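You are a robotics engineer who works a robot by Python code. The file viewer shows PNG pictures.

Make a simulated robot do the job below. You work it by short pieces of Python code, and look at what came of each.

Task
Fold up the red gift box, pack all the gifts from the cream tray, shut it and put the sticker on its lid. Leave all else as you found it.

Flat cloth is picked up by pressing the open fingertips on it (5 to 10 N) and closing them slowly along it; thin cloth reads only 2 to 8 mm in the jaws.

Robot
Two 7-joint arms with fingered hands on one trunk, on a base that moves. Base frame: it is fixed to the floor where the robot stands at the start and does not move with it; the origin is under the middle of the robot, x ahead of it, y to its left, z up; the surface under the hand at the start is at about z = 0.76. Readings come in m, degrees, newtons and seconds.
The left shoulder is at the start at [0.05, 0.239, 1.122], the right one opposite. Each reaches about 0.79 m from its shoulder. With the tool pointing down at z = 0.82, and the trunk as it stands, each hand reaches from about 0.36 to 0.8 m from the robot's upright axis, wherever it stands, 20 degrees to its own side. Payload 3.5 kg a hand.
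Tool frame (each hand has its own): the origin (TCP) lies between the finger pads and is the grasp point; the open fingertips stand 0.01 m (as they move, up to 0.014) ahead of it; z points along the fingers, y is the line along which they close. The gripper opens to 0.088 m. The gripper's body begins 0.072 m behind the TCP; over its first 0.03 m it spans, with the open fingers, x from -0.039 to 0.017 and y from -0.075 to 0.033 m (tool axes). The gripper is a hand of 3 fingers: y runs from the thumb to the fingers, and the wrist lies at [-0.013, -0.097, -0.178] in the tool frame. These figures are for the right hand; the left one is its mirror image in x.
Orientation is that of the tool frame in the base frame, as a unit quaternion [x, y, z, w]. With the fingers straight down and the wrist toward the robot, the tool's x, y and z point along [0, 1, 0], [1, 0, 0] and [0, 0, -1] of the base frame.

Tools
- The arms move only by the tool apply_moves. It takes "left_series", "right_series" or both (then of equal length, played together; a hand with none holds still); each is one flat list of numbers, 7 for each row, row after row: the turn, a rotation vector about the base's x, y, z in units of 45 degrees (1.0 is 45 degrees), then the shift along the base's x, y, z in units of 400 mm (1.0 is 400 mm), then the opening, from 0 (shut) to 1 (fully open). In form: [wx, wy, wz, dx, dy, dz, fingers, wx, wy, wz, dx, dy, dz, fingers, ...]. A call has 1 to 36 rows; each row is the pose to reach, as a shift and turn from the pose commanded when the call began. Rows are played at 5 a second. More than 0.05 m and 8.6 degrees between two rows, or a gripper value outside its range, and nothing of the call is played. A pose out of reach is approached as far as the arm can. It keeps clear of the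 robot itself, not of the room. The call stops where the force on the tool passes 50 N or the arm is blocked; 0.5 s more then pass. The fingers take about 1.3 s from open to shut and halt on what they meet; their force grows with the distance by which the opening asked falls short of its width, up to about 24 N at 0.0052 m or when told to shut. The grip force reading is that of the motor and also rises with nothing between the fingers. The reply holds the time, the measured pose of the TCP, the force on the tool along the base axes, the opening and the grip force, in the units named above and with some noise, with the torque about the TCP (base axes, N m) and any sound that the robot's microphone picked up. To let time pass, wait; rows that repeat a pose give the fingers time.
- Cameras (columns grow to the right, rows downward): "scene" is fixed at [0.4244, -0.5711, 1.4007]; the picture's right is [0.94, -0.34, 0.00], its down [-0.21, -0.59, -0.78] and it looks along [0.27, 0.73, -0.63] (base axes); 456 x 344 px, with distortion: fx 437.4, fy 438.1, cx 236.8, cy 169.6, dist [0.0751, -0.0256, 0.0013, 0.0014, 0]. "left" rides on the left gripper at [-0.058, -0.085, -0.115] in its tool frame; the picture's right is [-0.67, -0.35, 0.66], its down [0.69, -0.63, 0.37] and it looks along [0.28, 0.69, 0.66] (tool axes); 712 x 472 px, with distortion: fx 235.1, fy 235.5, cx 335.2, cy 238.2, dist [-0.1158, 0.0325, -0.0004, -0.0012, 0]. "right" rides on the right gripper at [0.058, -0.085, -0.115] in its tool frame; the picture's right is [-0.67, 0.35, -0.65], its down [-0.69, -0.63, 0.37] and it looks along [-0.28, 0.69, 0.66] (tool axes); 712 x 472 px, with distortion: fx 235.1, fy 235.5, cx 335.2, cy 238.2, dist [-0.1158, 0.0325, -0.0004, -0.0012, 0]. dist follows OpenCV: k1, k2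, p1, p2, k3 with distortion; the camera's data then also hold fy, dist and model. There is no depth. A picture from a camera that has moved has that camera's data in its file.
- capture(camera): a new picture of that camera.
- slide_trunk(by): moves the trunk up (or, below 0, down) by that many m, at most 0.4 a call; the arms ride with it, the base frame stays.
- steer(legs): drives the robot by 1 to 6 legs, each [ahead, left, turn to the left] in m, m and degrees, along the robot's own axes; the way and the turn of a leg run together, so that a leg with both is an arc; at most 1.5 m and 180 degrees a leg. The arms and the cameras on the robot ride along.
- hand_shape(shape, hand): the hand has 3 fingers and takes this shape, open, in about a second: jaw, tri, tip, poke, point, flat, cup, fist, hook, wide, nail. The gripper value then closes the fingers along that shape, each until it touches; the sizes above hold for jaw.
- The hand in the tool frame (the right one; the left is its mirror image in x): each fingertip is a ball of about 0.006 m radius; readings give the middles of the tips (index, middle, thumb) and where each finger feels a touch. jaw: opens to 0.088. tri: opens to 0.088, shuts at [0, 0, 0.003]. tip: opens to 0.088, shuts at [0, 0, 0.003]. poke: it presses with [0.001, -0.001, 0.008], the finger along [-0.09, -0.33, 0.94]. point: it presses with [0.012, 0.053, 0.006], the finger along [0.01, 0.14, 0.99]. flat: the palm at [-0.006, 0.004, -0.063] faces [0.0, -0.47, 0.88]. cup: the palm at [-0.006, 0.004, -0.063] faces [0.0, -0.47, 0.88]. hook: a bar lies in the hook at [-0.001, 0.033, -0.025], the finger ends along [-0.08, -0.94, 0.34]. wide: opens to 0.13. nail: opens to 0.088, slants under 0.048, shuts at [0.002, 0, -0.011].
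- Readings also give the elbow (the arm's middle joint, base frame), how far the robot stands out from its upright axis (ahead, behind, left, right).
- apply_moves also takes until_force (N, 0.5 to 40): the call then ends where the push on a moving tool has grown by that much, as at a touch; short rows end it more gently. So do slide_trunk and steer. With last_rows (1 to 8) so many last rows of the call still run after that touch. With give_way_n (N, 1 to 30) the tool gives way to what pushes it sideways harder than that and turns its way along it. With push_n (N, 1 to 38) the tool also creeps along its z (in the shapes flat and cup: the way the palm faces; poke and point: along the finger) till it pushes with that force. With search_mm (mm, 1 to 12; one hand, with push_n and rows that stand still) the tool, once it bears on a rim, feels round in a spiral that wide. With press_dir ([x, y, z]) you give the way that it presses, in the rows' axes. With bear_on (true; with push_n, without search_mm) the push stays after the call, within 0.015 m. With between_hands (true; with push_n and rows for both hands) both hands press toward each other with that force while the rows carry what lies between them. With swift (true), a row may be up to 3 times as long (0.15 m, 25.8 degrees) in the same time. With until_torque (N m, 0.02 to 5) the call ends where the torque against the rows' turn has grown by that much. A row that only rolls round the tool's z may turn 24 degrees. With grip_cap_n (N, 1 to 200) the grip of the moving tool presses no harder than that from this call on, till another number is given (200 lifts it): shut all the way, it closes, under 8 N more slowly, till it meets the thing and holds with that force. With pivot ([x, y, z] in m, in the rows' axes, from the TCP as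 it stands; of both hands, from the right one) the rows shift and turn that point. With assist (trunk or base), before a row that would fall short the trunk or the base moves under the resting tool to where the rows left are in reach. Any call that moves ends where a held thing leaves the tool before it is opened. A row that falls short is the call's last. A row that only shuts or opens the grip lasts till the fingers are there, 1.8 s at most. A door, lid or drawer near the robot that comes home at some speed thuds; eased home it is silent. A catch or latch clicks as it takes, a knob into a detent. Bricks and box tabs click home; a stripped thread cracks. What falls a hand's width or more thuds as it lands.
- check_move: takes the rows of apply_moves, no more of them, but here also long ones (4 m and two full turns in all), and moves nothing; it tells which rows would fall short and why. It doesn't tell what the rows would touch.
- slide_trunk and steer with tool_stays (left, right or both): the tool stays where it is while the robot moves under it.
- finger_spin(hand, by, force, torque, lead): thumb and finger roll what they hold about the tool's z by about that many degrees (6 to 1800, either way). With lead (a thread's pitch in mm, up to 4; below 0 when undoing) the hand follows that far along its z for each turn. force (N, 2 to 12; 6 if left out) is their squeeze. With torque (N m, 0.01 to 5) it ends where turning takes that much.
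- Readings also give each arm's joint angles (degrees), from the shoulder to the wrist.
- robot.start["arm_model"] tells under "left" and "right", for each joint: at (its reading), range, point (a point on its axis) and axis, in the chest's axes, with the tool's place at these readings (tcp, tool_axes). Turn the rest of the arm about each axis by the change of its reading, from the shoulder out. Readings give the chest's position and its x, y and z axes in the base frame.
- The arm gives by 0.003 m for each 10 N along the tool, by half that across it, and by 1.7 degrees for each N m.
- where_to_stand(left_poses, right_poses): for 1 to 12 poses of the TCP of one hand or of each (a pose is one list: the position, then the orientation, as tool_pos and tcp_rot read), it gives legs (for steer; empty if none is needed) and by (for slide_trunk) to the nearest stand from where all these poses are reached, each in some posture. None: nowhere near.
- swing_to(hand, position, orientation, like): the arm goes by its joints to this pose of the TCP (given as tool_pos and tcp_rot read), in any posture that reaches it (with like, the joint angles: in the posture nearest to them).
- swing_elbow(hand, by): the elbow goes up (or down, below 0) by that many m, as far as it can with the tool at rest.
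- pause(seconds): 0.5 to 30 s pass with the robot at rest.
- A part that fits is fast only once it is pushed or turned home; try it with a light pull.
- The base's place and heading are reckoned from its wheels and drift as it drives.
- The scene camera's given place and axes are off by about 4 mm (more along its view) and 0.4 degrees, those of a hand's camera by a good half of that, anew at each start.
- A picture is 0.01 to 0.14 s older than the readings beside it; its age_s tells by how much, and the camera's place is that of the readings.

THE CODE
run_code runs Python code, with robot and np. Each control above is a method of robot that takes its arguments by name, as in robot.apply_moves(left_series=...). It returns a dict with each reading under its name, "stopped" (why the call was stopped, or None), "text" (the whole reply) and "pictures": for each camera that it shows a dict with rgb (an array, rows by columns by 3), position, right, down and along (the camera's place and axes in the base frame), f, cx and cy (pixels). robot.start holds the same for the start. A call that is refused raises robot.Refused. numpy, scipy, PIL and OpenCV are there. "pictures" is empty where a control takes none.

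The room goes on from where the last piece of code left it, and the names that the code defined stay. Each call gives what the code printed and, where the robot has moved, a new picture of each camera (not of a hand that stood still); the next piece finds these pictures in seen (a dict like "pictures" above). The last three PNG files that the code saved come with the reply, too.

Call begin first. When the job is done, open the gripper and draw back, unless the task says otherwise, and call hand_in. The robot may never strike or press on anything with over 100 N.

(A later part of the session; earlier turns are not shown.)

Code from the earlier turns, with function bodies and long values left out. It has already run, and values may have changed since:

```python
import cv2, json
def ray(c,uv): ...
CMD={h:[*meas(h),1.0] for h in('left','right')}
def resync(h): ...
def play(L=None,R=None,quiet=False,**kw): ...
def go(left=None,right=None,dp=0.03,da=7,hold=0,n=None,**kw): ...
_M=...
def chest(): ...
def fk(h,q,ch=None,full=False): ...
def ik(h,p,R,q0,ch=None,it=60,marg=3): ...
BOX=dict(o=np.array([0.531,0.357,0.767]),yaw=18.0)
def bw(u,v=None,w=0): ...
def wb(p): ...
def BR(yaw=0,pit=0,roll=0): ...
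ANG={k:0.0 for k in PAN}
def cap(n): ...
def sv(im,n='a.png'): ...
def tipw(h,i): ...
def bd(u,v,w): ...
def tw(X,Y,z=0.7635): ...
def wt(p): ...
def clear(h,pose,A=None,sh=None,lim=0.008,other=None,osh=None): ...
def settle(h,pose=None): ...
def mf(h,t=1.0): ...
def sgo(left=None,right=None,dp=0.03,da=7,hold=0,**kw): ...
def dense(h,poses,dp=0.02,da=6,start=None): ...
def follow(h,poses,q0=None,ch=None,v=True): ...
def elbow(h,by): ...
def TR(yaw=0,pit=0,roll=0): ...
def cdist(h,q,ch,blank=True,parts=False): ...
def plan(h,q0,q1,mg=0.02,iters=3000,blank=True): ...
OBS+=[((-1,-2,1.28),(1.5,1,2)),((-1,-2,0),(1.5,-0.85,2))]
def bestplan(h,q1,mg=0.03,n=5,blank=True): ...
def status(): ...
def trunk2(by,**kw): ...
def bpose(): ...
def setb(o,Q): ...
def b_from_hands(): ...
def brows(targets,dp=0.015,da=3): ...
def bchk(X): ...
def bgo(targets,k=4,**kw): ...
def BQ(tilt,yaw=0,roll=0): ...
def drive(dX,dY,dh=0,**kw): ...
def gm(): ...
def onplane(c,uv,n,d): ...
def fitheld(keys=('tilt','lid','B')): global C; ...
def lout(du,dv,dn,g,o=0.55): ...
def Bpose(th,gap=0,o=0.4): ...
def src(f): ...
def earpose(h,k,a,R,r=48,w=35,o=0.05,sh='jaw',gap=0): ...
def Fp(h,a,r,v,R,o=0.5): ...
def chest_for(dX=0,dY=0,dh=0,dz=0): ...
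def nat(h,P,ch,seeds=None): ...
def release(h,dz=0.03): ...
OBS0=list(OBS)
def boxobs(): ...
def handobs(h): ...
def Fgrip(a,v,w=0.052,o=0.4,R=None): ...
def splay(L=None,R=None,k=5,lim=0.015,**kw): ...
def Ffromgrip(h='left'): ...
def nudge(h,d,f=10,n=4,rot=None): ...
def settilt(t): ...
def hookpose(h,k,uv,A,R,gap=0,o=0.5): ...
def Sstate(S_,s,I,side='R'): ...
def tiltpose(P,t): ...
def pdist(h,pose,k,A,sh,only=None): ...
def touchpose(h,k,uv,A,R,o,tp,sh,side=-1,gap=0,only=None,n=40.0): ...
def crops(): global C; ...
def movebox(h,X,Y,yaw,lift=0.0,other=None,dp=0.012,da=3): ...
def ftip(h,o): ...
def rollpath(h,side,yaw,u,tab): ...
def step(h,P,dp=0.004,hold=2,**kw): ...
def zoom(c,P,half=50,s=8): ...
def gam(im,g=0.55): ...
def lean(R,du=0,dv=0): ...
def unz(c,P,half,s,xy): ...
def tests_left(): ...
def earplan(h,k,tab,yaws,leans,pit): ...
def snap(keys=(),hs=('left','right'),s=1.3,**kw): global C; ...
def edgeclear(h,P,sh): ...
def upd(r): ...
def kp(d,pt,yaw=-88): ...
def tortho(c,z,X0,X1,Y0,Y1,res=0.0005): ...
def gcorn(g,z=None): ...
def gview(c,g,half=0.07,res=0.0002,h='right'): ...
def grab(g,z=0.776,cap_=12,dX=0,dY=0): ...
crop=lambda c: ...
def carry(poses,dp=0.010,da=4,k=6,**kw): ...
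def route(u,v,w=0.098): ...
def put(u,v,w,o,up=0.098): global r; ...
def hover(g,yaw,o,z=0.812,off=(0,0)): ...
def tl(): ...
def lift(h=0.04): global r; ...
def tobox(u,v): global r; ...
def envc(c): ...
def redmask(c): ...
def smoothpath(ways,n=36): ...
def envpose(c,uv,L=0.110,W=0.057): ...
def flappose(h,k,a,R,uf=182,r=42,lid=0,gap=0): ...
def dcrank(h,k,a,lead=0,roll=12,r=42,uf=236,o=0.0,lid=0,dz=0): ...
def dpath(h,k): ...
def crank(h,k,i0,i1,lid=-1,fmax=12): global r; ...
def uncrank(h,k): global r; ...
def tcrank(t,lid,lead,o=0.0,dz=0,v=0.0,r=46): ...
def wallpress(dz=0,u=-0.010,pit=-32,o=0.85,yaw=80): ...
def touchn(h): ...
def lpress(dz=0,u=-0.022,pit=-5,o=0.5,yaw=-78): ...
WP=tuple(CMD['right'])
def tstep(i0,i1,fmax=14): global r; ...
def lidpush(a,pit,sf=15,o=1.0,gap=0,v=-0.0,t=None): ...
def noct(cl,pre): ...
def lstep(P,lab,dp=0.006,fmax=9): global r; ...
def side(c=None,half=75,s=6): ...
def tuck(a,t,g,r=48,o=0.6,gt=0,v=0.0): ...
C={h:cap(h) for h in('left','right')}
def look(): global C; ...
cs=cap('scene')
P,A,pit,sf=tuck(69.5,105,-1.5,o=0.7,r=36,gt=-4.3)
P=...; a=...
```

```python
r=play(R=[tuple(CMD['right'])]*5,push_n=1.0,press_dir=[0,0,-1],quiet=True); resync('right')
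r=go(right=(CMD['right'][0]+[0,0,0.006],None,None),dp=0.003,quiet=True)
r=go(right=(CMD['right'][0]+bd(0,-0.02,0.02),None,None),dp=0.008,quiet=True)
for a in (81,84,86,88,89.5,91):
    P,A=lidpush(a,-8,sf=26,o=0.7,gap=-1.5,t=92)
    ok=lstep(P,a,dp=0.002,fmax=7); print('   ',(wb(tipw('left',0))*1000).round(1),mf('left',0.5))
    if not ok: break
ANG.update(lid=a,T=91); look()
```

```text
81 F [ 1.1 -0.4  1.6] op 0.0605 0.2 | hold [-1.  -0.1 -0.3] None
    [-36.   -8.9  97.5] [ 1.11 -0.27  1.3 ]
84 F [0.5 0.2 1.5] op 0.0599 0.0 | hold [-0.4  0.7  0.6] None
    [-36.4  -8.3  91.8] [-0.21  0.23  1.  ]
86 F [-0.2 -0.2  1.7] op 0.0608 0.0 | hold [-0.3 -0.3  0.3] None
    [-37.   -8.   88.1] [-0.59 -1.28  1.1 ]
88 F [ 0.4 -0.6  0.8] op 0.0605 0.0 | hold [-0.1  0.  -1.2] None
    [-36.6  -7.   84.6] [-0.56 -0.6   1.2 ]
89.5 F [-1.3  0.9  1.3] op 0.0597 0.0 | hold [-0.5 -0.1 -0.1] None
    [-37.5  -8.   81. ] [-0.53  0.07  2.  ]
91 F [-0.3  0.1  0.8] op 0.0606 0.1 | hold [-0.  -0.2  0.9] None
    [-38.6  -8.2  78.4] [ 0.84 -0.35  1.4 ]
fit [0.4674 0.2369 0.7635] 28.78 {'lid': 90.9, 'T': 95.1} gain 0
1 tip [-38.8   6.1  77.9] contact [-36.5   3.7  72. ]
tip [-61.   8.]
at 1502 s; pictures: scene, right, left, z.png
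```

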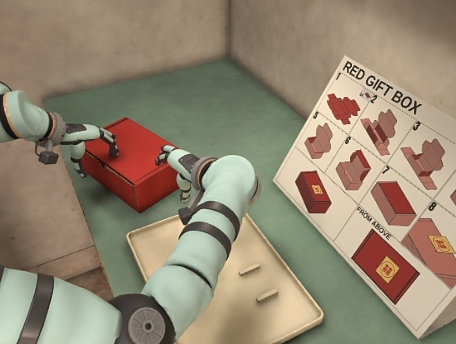

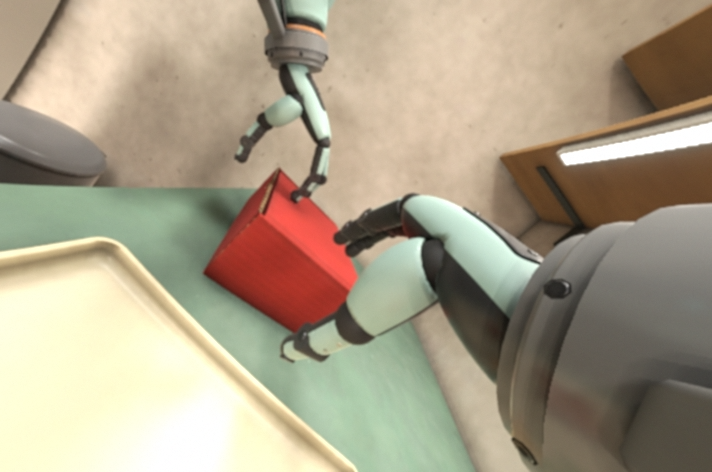

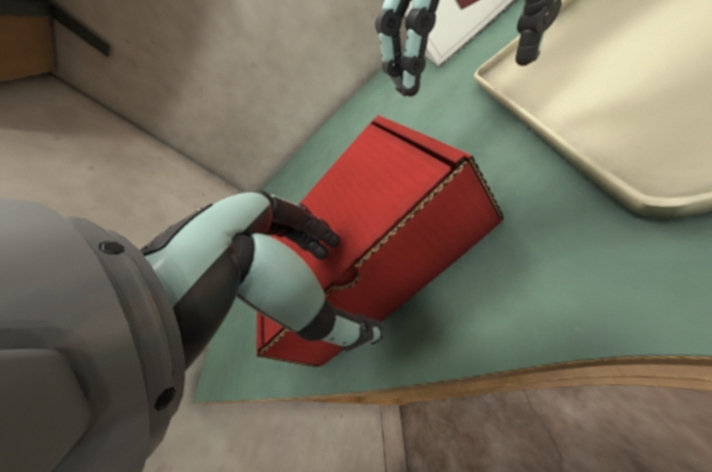

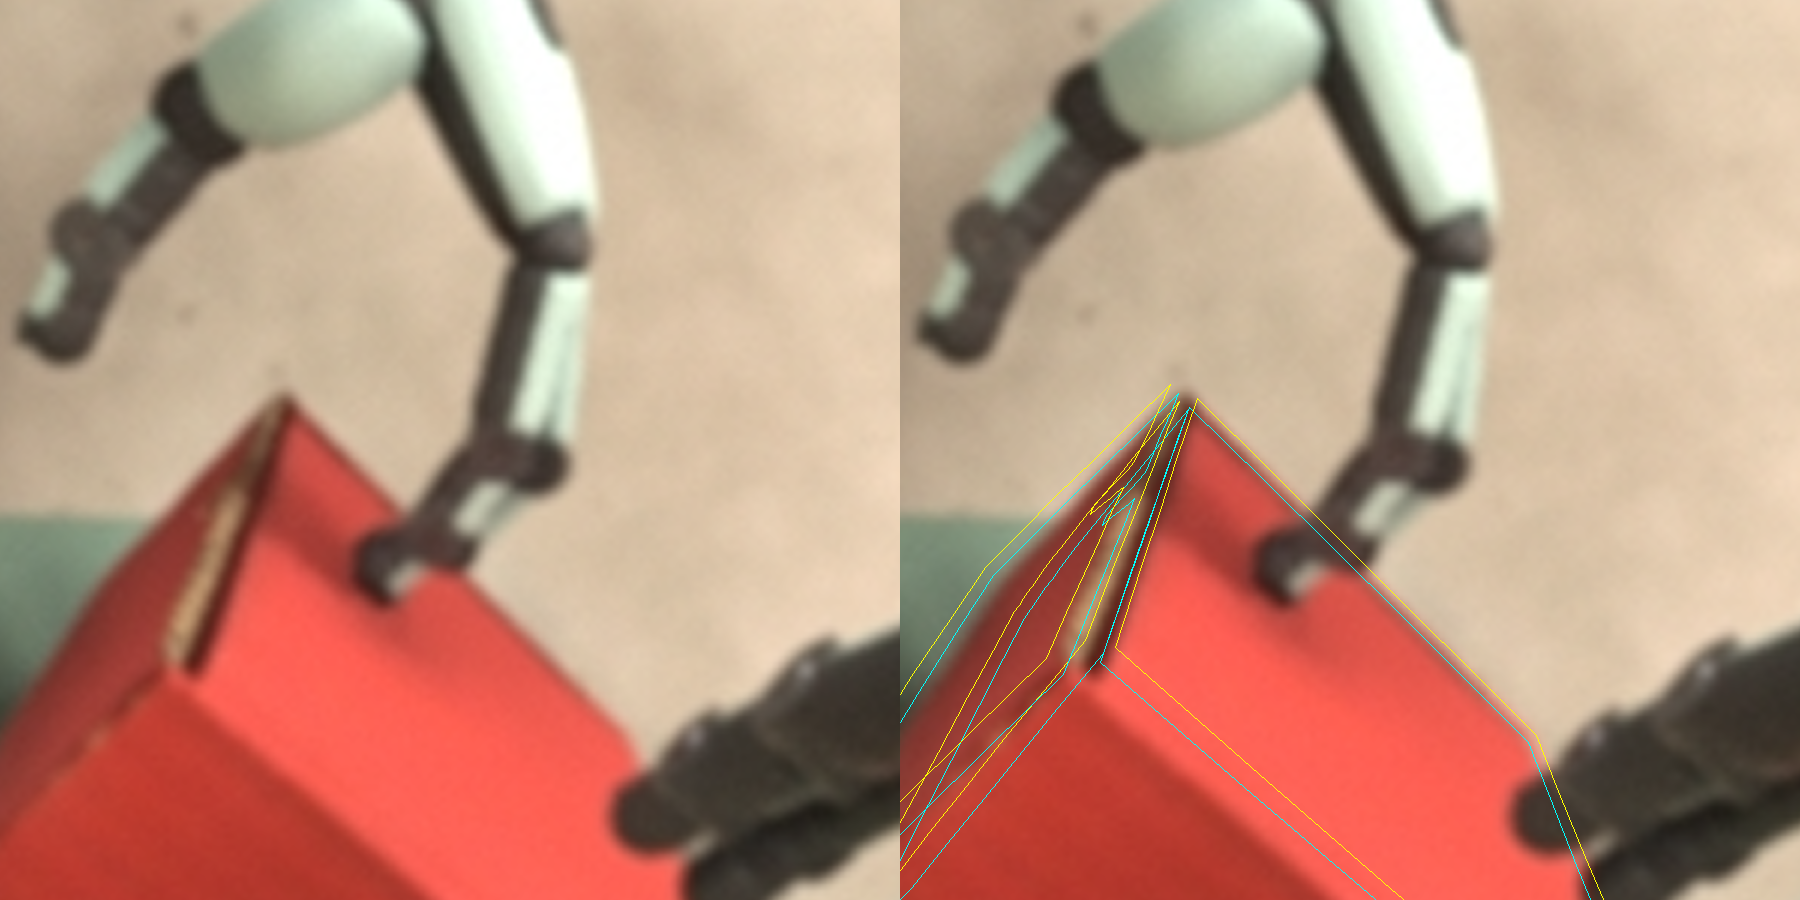

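```python
resync('left')
r=go(left=(CMD['left'][0]+[0,0,-0.010],None,None),dp=0.0015,until_force=2.5); resync('left'); touchn('left')
r=play(L=[tuple(CMD['left'])]*6,push_n=3.5,press_dir=[0,0,-1]); resync('left'); touchn('left')
r=robot.pause(seconds=12); upd(r); print(r['left_mean force']); touchn('left')
ca=cap('right')
r=go(left=(CMD['left'][0]+[0,0,0.03],None,None),dp=0.003,quiet=True); cb=cap('right')
r=robot.pause(seconds=10); upd(r); cc_=cap('right')
sv(np.hstack([zoom(c_,bw(-0.05,-0.03,0.075),50,6) for c_ in(ca,cb,cc_)]),'z.png')
```

```text
t=1503.8 stop=stopped in row 4 (left hand): the force on the tool changed by as much as was asked; the commanded pose now lies on the row's line, as far along as the tool got
 l p=[0.4049, 0.1986, 0.837] F=[0.5, 0.4, 1.1] M=[0.02, -0.04, 0.0] op=0.0601 gf=0.1 elb=[0.1456, 0.3975, 1.0044]
  left_touch: [-, [0.0061, 0.0374, 0.0096], -] | left joints allow a turn about the tool's z of: [80.0, -30.0] | stops so far: 2 | stopped in row 4 (left hand): the force on the tool changed by as much as was asked; the commanded pose now lies on the row's line, as far along as the tool got
1 tip [-37.1   6.5  75.6] contact [-34.9   2.6  69.4]
t=1505.2 stop=None
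 l p=[0.4034, 0.1992, 0.8369] F=[-2.0, 1.3, 1.9] M=[0.05, -0.12, 0.04] op=0.0607 gf=0.0 elb=[0.1456, 0.3975, 1.0044]
  left_touch: [-, [0.0087, 0.0377, 0.0105], -] | left joints allow a turn about the tool's z of: [80.0, -30.0] | stops so far: 2
1 tip [-38.1   6.7  73.8] contact [-35.5   6.5  68.4]
[-0.27, 0.47, 2.8]
1 tip [-37.6   4.7  76.5] contact [-36.5   4.2  70.7]
at 1530 s; pictures: scene, left, z.png
```

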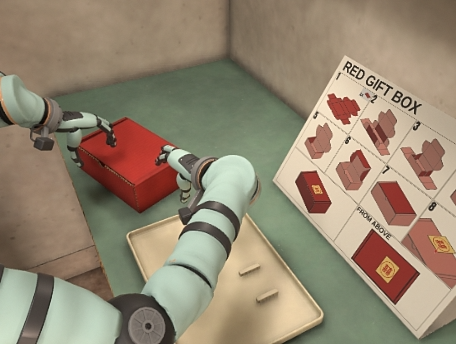

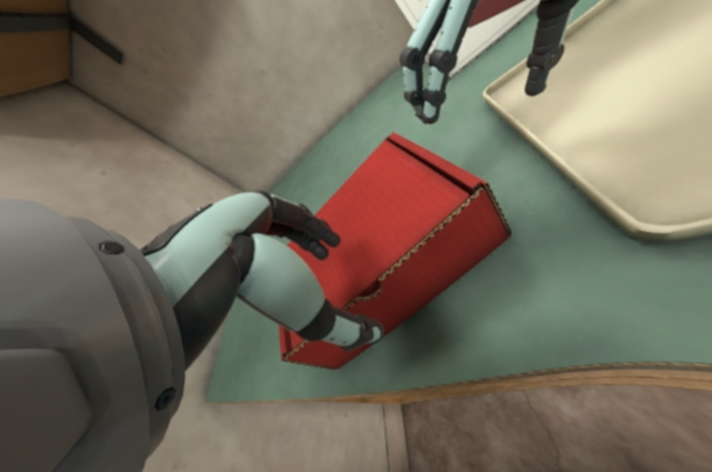

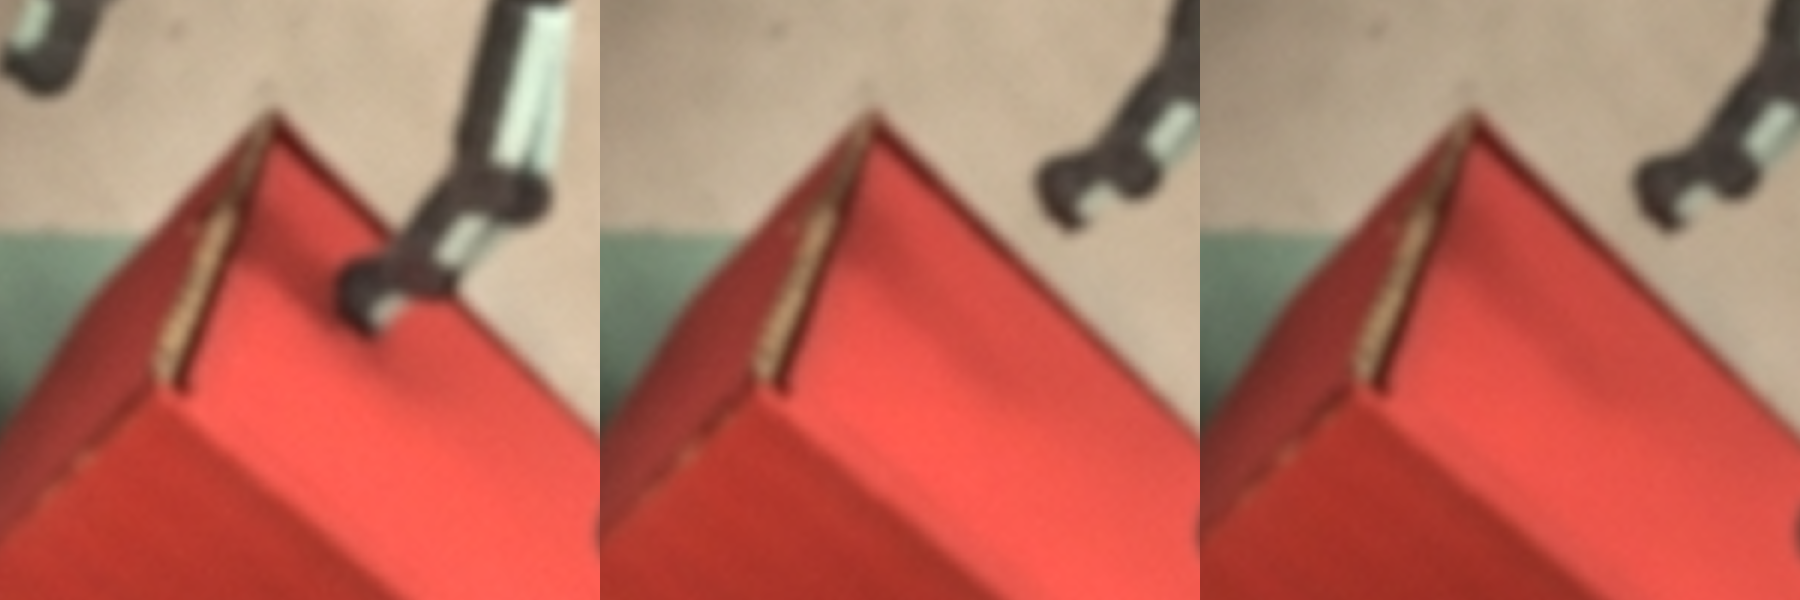

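```python
ANG.update(lid=92,T=89)
sgo(left=(bw(-0.10,0.10,0.16),BR(-25),0.4),quiet=True)
X=[(CMD['right'][0]+[0,0,0.04],None,0.4),(tw(0.60,-0.10,0.93),TR(40,-30),0.4),(tw(0.66,-0.16,0.95),TR(10,-25),0.4)]
follow('right',X); print([cdist('right',follow('right',X[:i+1],v=False),chest(),False,True) for i in range(3)])
```

```text
[ 49.  46. -34.  80. 139. -69. -52.] marg 25 elb [ 0.42 -0.3   0.98] (0.118, 0.694)
   [ 31.  61. -23. 115.  47. -45.  44.] marg 29 elb [ 0.37 -0.4   1.  ] (0.14, 0.768)
   [ 37.  53. -18. 110.  41. -79.  70.] marg 34 elb [ 0.39 -0.36  0.98] (0.119, 0.772)
[{'unit': 0.043, 'wall': 0.567, 'floor': 0.854, 'base': 0.629, 'torso': 0.276}, {'unit': 0.072, 'wall': 0.683, 'floor': 0.898, 'base': 0.668, 'torso': 0.304}, {'unit': 0.049, 'wall': 0.721, 'floor': 0.909, 'base': 0.655, 'torso': 0.289}]
at 1531 s; pictures: scene, left
```

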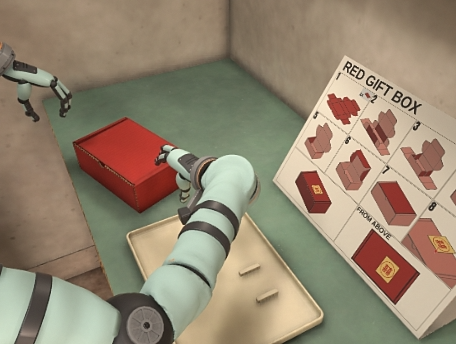

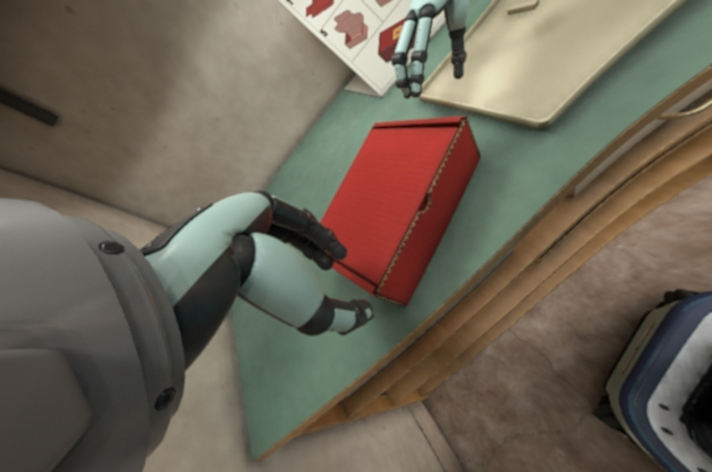

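```python
X=[(CMD['right'][0]+[0,0,0.04],None,0.3),(tw(0.60,-0.12,0.91),TR(40,-10),0.3),(tw(0.68,-0.30,0.90),TR(0,0),0.3)]
q=follow('right',X); print(cdist('right',q,chest(),False,True))
splay(R=dense('right',X,dp=0.025),k=8,quiet=True); settle('right'); upd(robot.pause(seconds=0.5)); K1=cap('right')
sv(cv2.resize(np.ascontiguousarray(K1['rgb']),None,fx=2.4,fy=2.4,interpolation=cv2.INTER_CUBIC),'card.png')
```

```text
[ 49.  46. -34.  80. 139. -69. -52.] marg 25 elb [ 0.42 -0.3   0.98] (0.118, 0.694)
   [ 53.  73. -47. 109.  71. -52.  46.] marg 35 elb [ 0.42 -0.39  1.09] (0.186, 0.765)
   [ 54.  79. -48.  89.  78. -66.  66.] marg 55 elb [ 0.41 -0.41  1.11] (0.189, 0.893)
{'unit': 0.018, 'wall': 0.838, 'floor': 0.889, 'base': 0.704, 'torso': 0.331}
at 1539 s; pictures: scene, right, left, card.png
```

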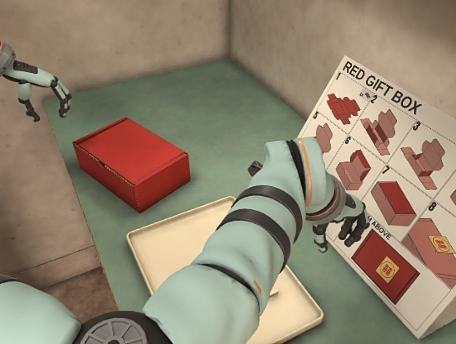

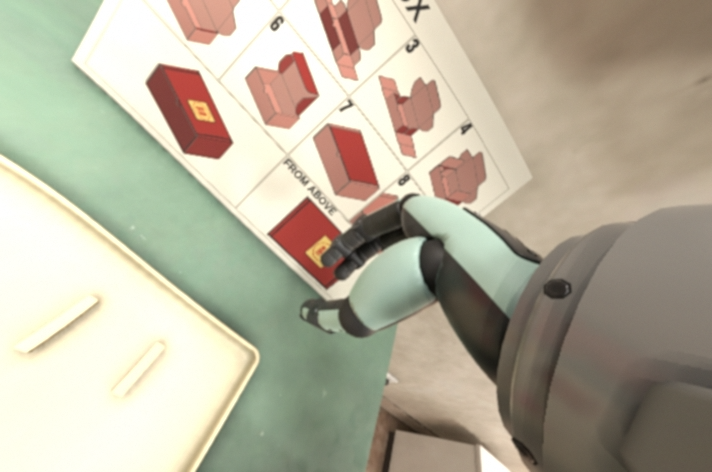

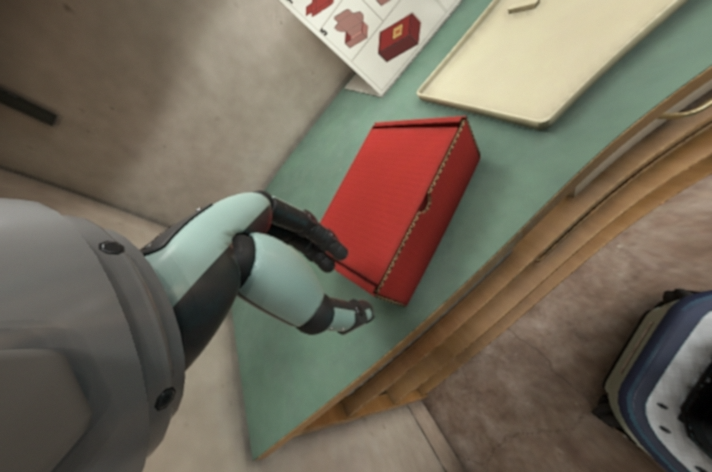

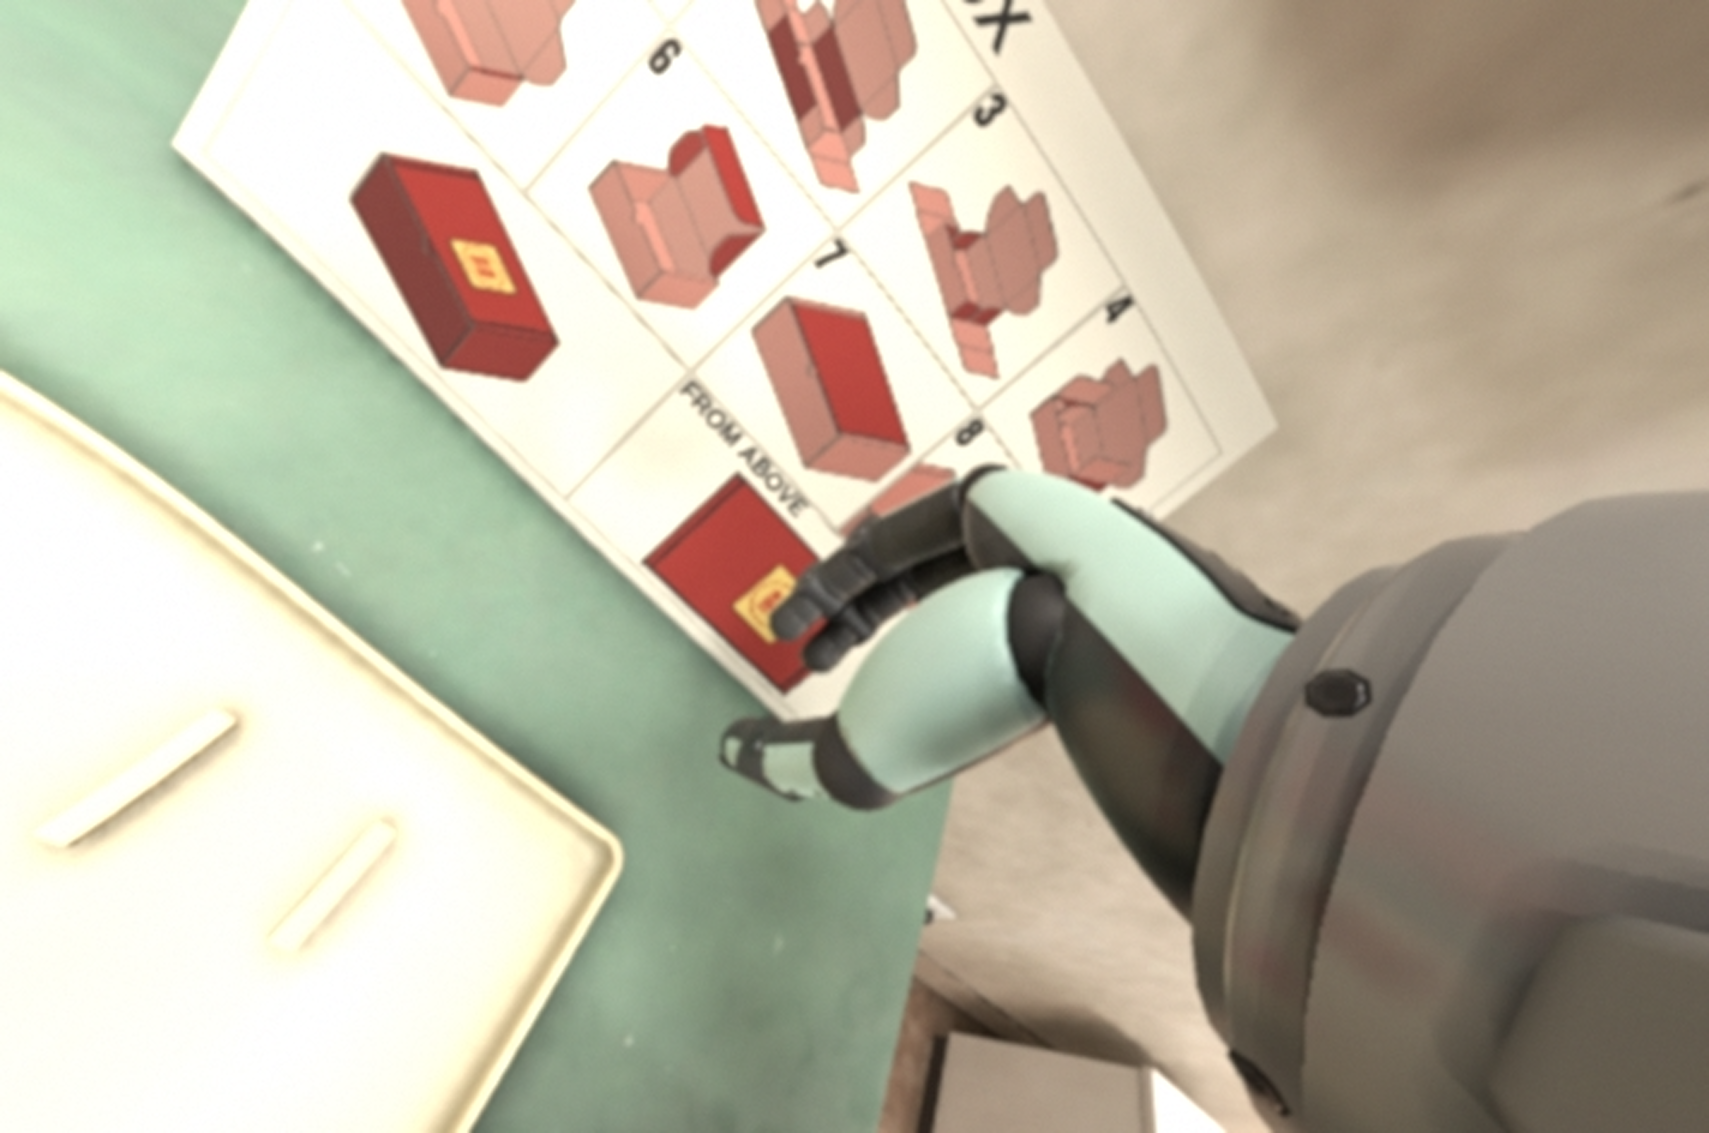

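```python
X=[(tw(0.69,-0.41,0.90),TR(-10,0),0.0),(tw(0.705,-0.42,0.835),TR(-12,-8),0.0)]
q=follow('right',X); print(cdist('right',q,chest(),False,True))
splay(R=dense('right',X,dp=0.02),k=8,quiet=True); settle('right'); upd(robot.pause(seconds=0.5)); K2=cap('right')
sv(cv2.resize(np.ascontiguousarray(K2['rgb'][0:330,100:520]),None,fx=4,fy=4,interpolation=cv2.INTER_CUBIC),'card.png')
```

```text
[ 47.  84. -44.  78.  82. -60.  59.] marg 63 elb [ 0.39 -0.43  1.12] (0.189, 0.986)
   [ 41.  78. -45.  75.  60. -47.  68.] marg 69 elb [ 0.39 -0.43  1.08] (0.114, 0.987)
{'unit': 0.009, 'wall': 0.938, 'floor': 0.822, 'base': 0.708, 'torso': 0.332}
at 1543 s; pictures: scene, right, card.png
```

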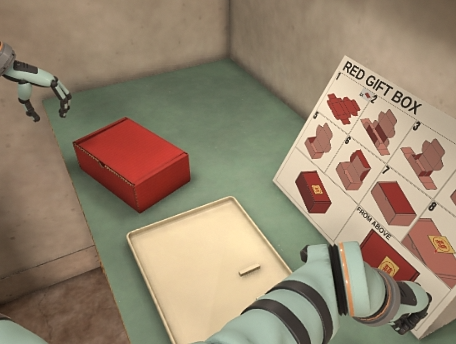

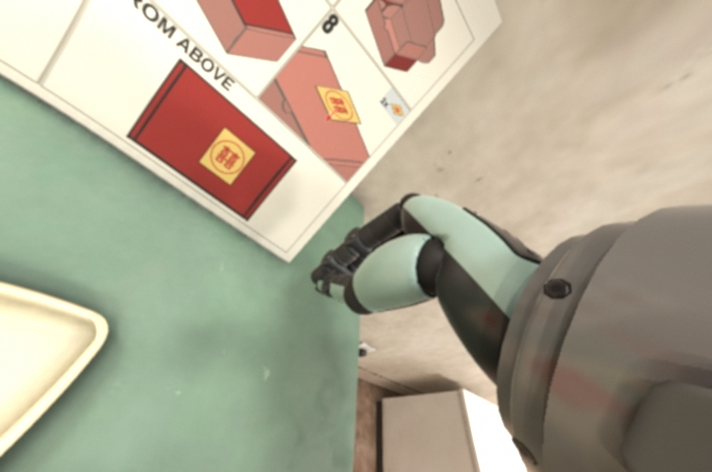

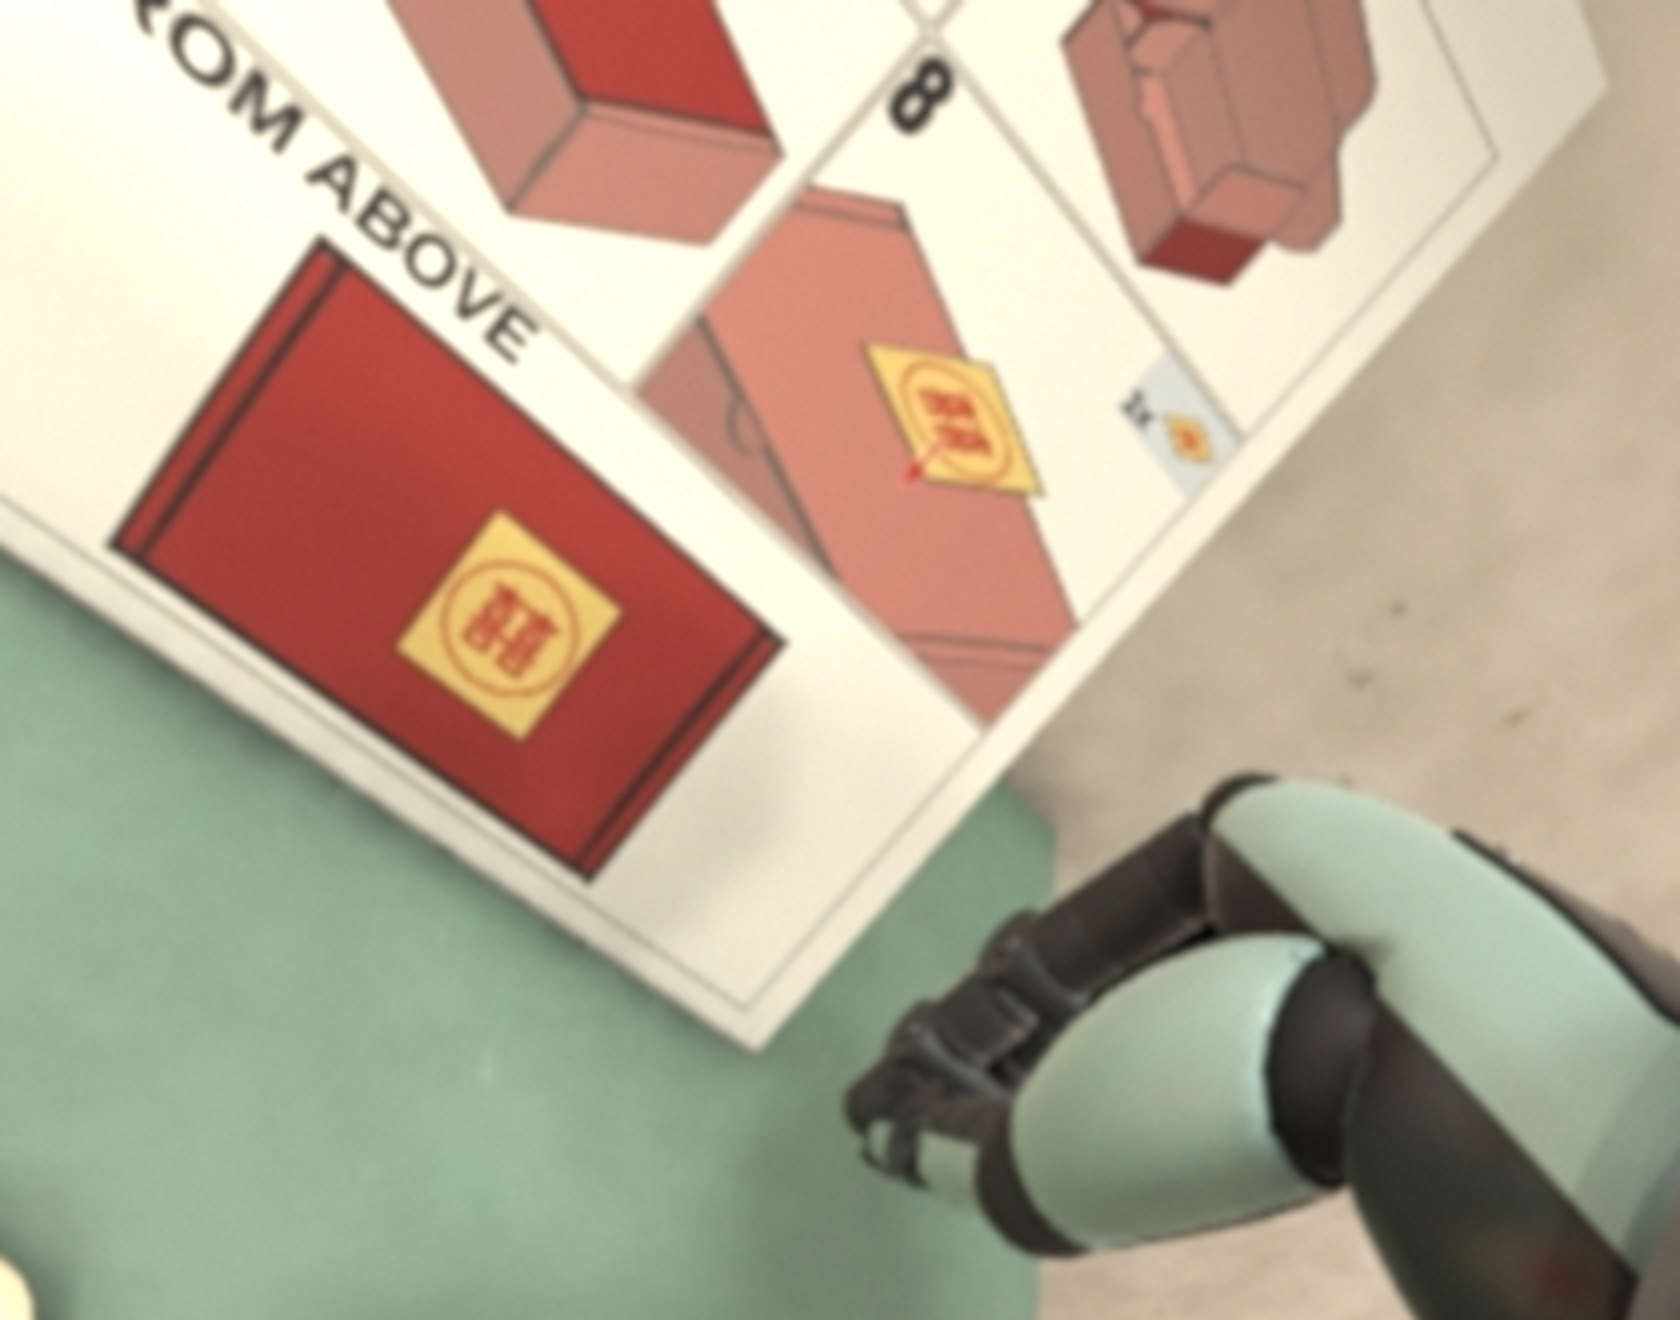

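```python
def und(c,uv):
    d=ray(c,np.array(uv,float)); return np.c_[d@c['right'],d@c['down']]/(d@c['along'])[:,None]
px=lambda a:(np.array(a,float)+0.5)/4-0.5+[100,0]
Bc=und(K2,px([[320,238],[786,642],[590,882],[110,546]])); Sc=und(K2,px([[499,508],[625,610],[523,743],[395,648]]))
Hm=cv2.getPerspectiveTransform(np.float32(Bc),np.float32([[70.5,109.5],[70.5,-109.5],[-70.5,-109.5],[-70.5,109.5]]))
q=cv2.perspectiveTransform(np.float32(Sc)[None],Hm)[0]; print(q.round(1),q.mean(0).round(1))
X=[(tw(0.68,-0.42,0.91),TR(0,0),0.0),(tw(0.56,-0.52,0.91),TR(0,0),0.0)]
q=follow('right',X); print(cdist('right',q,chest(),False,True))
splay(R=dense('right',X,dp=0.02),k=8,quiet=True); settle('right'); upd(robot.pause(seconds=0.5)); D1=cap('right'); status()
```

```text
[[ 35.7  10. ]
 [ 36.2 -50.6]
 [-36.3 -51.3]
 [-36.1   9.9]] [ -0.1 -20.5]
   [ 46.  89. -46.  79.  92. -53.  41.] marg 58 elb [ 0.38 -0.45  1.14] (0.199, 1.013)
   [ 24. 118. -55.  95. 119. -18.  11.] marg 29 elb [ 0.3  -0.48  1.25] (0.199, 1.077)
{'unit': -0.07, 'wall': 0.986, 'floor': 0.899, 'base': 0.748, 'torso': 0.313}
left [0.369 0.224 0.924] [ 64.  67. -56. 133.  75. -86.  85.] {'unit': 0.15, 'wall': 0.074, 'floor': 0.915, 'base': 0.642, 'torso': 0.186, 'blank': 0.121}
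right [ 0.559 -0.519  0.91 ] [ 23. 118. -55.  95. 123. -18.   8.] {'unit': -0.07, 'wall': 0.986, 'floor': 0.9, 'base': 0.75, 'torso': 0.312, 'blank': 0.419}
at 1548 s; pictures: scene, right
```

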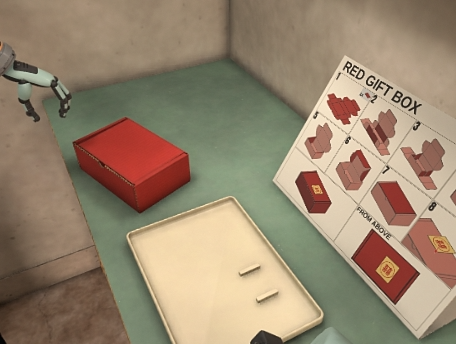

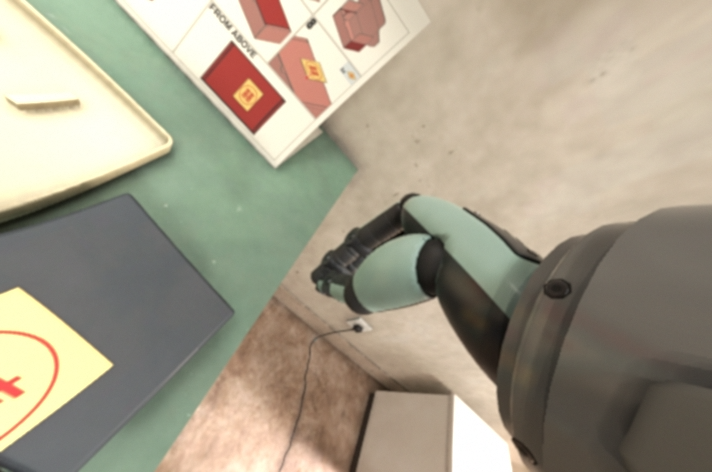

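```python
elbow('right',-0.2); status()
X=[(tw(0.56,-0.40,0.91),TR(20,0),0.0)]
q=follow('right',X); print(cdist('right',q,chest(),False,True))
```

```text
t=1550.2 stop=None
 r p=[0.6313, -0.4314, 0.9104] F=[-0.3, -0.6, -0.2] M=[0.0, 0.01, -0.01] op=0.0 gf=24.3 elb=[0.2725, -0.5026, 1.1939]
  right hand out of reach, approached as far as the arm can: row 1 | stops so far: 2
[128.3, 122.3, -143.4, 93.6, 100.2, -36.7, 21.2] (0.201, 1.1)
left [0.369 0.224 0.924] [ 64.  67. -55. 133.  76. -86.  86.] {'unit': 0.152, 'wall': 0.073, 'floor': 0.917, 'base': 0.644, 'torso': 0.185, 'blank': 0.123}
right [ 0.56  -0.521  0.91 ] [ 128.  122. -143.   94.  100.  -37.   21.] {'unit': -0.013, 'wall': 0.997, 'floor': 0.902, 'base': 0.751, 'torso': 0.322, 'blank': 0.419}
   [ 127.  114. -144.  106.   99.  -31.   18.] marg 3 elb [ 0.3  -0.49  1.21] (0.199, 1.014)
{'unit': -0.033, 'wall': 0.971, 'floor': 0.9, 'base': 0.701, 'torso': 0.323}
at 1550 s; pictures: scene
```

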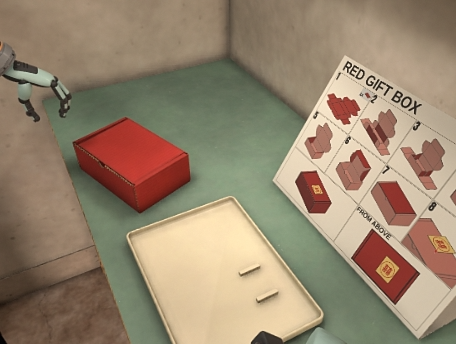

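```python
ch=chest(); P=(tw(0.56,-0.36,0.92),TR(10,0))
sol=[]
rng=np.random.default_rng(0)
for i in range(60):
    q,pts=ik('right',P[0],P[1],np.array([40,60,-30,100,80,-70,60])+rng.normal(0,30,7),ch,it=100)
    if q is not None:
        m=_M['right']; sol.append((round(min((q-m['rg'][:,0]).min(),(m['rg'][:,1]-q).min())),q.round(),wt(pts[3]).round(2),round(cdist('right',q,ch,False),3)))
sol.sort(key=lambda s:s[2][2])
for s_ in sol[::4]: print(s_)
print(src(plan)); print(OBS is OBS0, len(OBS),len(OBS0))
```

```text
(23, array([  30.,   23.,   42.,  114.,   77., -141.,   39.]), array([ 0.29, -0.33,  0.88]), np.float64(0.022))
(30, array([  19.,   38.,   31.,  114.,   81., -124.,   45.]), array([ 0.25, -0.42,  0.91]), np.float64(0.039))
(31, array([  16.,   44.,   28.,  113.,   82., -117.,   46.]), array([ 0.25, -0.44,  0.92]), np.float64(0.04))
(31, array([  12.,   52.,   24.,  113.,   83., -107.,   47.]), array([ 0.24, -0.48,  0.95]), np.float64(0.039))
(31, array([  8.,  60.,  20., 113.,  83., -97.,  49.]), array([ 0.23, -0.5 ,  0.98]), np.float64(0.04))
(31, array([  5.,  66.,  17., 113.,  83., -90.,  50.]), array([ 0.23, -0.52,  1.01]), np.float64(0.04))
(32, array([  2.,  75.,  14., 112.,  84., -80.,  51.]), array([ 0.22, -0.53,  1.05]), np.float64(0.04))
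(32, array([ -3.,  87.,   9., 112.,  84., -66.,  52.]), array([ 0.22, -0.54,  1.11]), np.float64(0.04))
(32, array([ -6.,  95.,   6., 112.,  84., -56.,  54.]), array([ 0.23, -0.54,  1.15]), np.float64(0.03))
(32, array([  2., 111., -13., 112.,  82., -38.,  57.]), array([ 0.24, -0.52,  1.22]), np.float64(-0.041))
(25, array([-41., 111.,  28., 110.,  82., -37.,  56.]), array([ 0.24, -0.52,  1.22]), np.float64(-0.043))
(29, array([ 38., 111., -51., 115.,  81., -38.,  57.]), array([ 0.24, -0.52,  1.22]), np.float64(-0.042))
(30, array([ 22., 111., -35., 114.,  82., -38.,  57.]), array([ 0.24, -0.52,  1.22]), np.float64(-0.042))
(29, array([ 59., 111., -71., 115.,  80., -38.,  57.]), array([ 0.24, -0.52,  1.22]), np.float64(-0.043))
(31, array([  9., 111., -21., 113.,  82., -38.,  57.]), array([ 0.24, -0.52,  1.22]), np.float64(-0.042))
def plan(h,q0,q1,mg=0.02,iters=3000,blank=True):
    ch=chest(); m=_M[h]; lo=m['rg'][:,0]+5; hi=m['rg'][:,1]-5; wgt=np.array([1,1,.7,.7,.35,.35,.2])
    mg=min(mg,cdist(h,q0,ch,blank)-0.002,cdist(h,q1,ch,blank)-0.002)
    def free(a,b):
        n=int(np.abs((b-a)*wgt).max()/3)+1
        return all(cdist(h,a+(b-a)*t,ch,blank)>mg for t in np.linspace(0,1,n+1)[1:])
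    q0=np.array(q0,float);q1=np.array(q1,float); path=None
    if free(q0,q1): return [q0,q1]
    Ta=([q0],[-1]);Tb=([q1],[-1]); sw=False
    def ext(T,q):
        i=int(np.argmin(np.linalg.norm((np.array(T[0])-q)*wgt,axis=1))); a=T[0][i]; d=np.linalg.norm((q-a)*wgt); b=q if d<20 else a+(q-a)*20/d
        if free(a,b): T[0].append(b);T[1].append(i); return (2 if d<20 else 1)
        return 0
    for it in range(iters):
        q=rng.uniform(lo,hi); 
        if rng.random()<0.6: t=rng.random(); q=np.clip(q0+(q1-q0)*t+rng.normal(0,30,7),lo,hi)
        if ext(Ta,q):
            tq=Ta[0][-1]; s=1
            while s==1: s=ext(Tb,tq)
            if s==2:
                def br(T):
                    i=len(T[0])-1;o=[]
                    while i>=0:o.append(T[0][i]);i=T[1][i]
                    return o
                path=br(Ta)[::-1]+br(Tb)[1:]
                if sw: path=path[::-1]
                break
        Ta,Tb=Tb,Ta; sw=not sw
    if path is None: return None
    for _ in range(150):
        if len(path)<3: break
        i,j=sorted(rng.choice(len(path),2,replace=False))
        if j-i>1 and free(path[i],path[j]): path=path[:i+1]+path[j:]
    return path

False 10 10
at 1550 s; pictures: none, as the robot has not moved
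```

```python
drive(-0.16,0); status()
OBS=list(OBS0)+boxobs()[:1]+handobs('left')
ch=chest(); P=(tw(0.42,-0.30,0.93),TR(15,0))
q1,pts=ik('right',P[0],P[1],[15,55,15,110,83,-100,50],ch,it=100); print(q1.round(),wt(pts[3]).round(2),cdist('right',q1,ch,False,True))
pth=bestplan('right',q1,mg=0.03,blank=False)
for a,b in zip(pth[:-1],pth[1:]):
    for t in np.linspace(0,1,6): 
        p,_,pts,_=fk('right',a+(b-a)*t,ch,True); print(wt(p).round(2),wt(pts[3]).round(2),round(cdist('right',a+(b-a)*t,ch,False),3))
```

```text
None robot [-0.169 -0.046] 17.3 ['stops so far: 2']
left [0.212 0.222 0.925] [ 65.  67. -56. 133.  76. -87.  86.] {'unit': 0.2, 'wall': 0.073, 'floor': 0.915, 'base': 0.642, 'torso': 0.185, 'blank': 0.146}
right [ 0.401 -0.521  0.911] [ 128.  122. -143.   94.  100.  -36.   21.] {'unit': 0.03, 'wall': 0.996, 'floor': 0.9, 'base': 0.749, 'torso': 0.322, 'blank': 0.439}
[  20.   57.   11.  112.   83. -103.   52.] [ 0.11 -0.47  0.98] {'unit': 0.054, 'wall': 0.862, 'floor': 0.905, 'base': 0.665, 'torso': 0.299}
4 [233, 234, 234, 244, 252]
[ 0.4  -0.52  0.91] [ 0.04 -0.54  1.19] 0.03
[ 0.4  -0.52  0.91] [ 0.03 -0.54  1.19] 0.029
[ 0.39 -0.52  0.91] [ 0.03 -0.54  1.2 ] 0.029
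[ 0.39 -0.53  0.91] [ 0.03 -0.54  1.2 ] 0.028
[ 0.39 -0.53  0.91] [ 0.03 -0.54  1.2 ] 0.028
[ 0.39 -0.53  0.91] [ 0.03 -0.54  1.2 ] 0.028
[ 0.39 -0.53  0.91] [ 0.03 -0.54  1.2 ] 0.028
[ 0.39 -0.53  0.91] [ 0.03 -0.54  1.2 ] 0.028
[ 0.38 -0.53  0.91] [ 0.03 -0.54  1.21] 0.027
[ 0.38 -0.53  0.91] [ 0.03 -0.54  1.21] 0.027
[ 0.38 -0.53  0.9 ] [ 0.03 -0.54  1.21] 0.027
[ 0.38 -0.53  0.9 ] [ 0.03 -0.54  1.21] 0.027
[ 0.38 -0.53  0.9 ] [ 0.03 -0.54  1.21] 0.027
[ 0.37 -0.52  0.9 ] [ 0.03 -0.54  1.21] 0.027
[ 0.37 -0.52  0.9 ] [ 0.02 -0.54  1.21] 0.027
[ 0.37 -0.52  0.9 ] [ 0.02 -0.54  1.21] 0.027
[ 0.36 -0.52  0.89] [ 0.02 -0.54  1.21] 0.028
[ 0.36 -0.52  0.89] [ 0.02 -0.54  1.21] 0.029
[ 0.36 -0.52  0.89] [ 0.02 -0.54  1.21] 0.029
[ 0.35 -0.51  0.88] [ 0.03 -0.54  1.22] 0.028
[ 0.33 -0.5   0.87] [ 0.04 -0.53  1.22] 0.028
[ 0.32 -0.49  0.86] [ 0.05 -0.53  1.22] 0.034
[ 0.3  -0.48  0.84] [ 0.05 -0.53  1.22] 0.034
[ 0.28 -0.47  0.83] [ 0.06 -0.53  1.22] 0.033
[ 0.28 -0.47  0.83] [ 0.06 -0.53  1.22] 0.033
[ 0.27 -0.46  0.82] [ 0.07 -0.53  1.22] 0.029
[ 0.26 -0.45  0.81] [ 0.08 -0.52  1.21] 0.028
[ 0.24 -0.44  0.81] [ 0.09 -0.52  1.21] 0.029
[ 0.23 -0.43  0.8 ] [ 0.09 -0.52  1.2 ] 0.03
[ 0.21 -0.42  0.79] [ 0.1  -0.52  1.19] 0.029
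[ 0.21 -0.42  0.79] [ 0.1  -0.52  1.19] 0.029
[ 0.22 -0.41  0.79] [ 0.1  -0.52  1.19] 0.027
[ 0.23 -0.41  0.79] [ 0.11 -0.52  1.19] 0.027
[ 0.23 -0.4   0.79] [ 0.11 -0.52  1.18] 0.027
[ 0.24 -0.39  0.79] [ 0.12 -0.52  1.18] 0.028
[ 0.24 -0.38  0.79] [ 0.12 -0.51  1.17] 0.03
[ 0.24 -0.38  0.79] [ 0.12 -0.51  1.17] 0.03
[ 0.29 -0.32  0.8 ] [ 0.14 -0.5   1.13] 0.041
[ 0.33 -0.26  0.82] [ 0.15 -0.49  1.09] 0.052
[ 0.37 -0.24  0.86] [ 0.15 -0.49  1.05] 0.062
[ 0.4  -0.25  0.9 ] [ 0.14 -0.48  1.01] 0.075
[ 0.42 -0.3   0.93] [ 0.11 -0.47  0.98] 0.054
at 1552 s; pictures: scene, right, left
```

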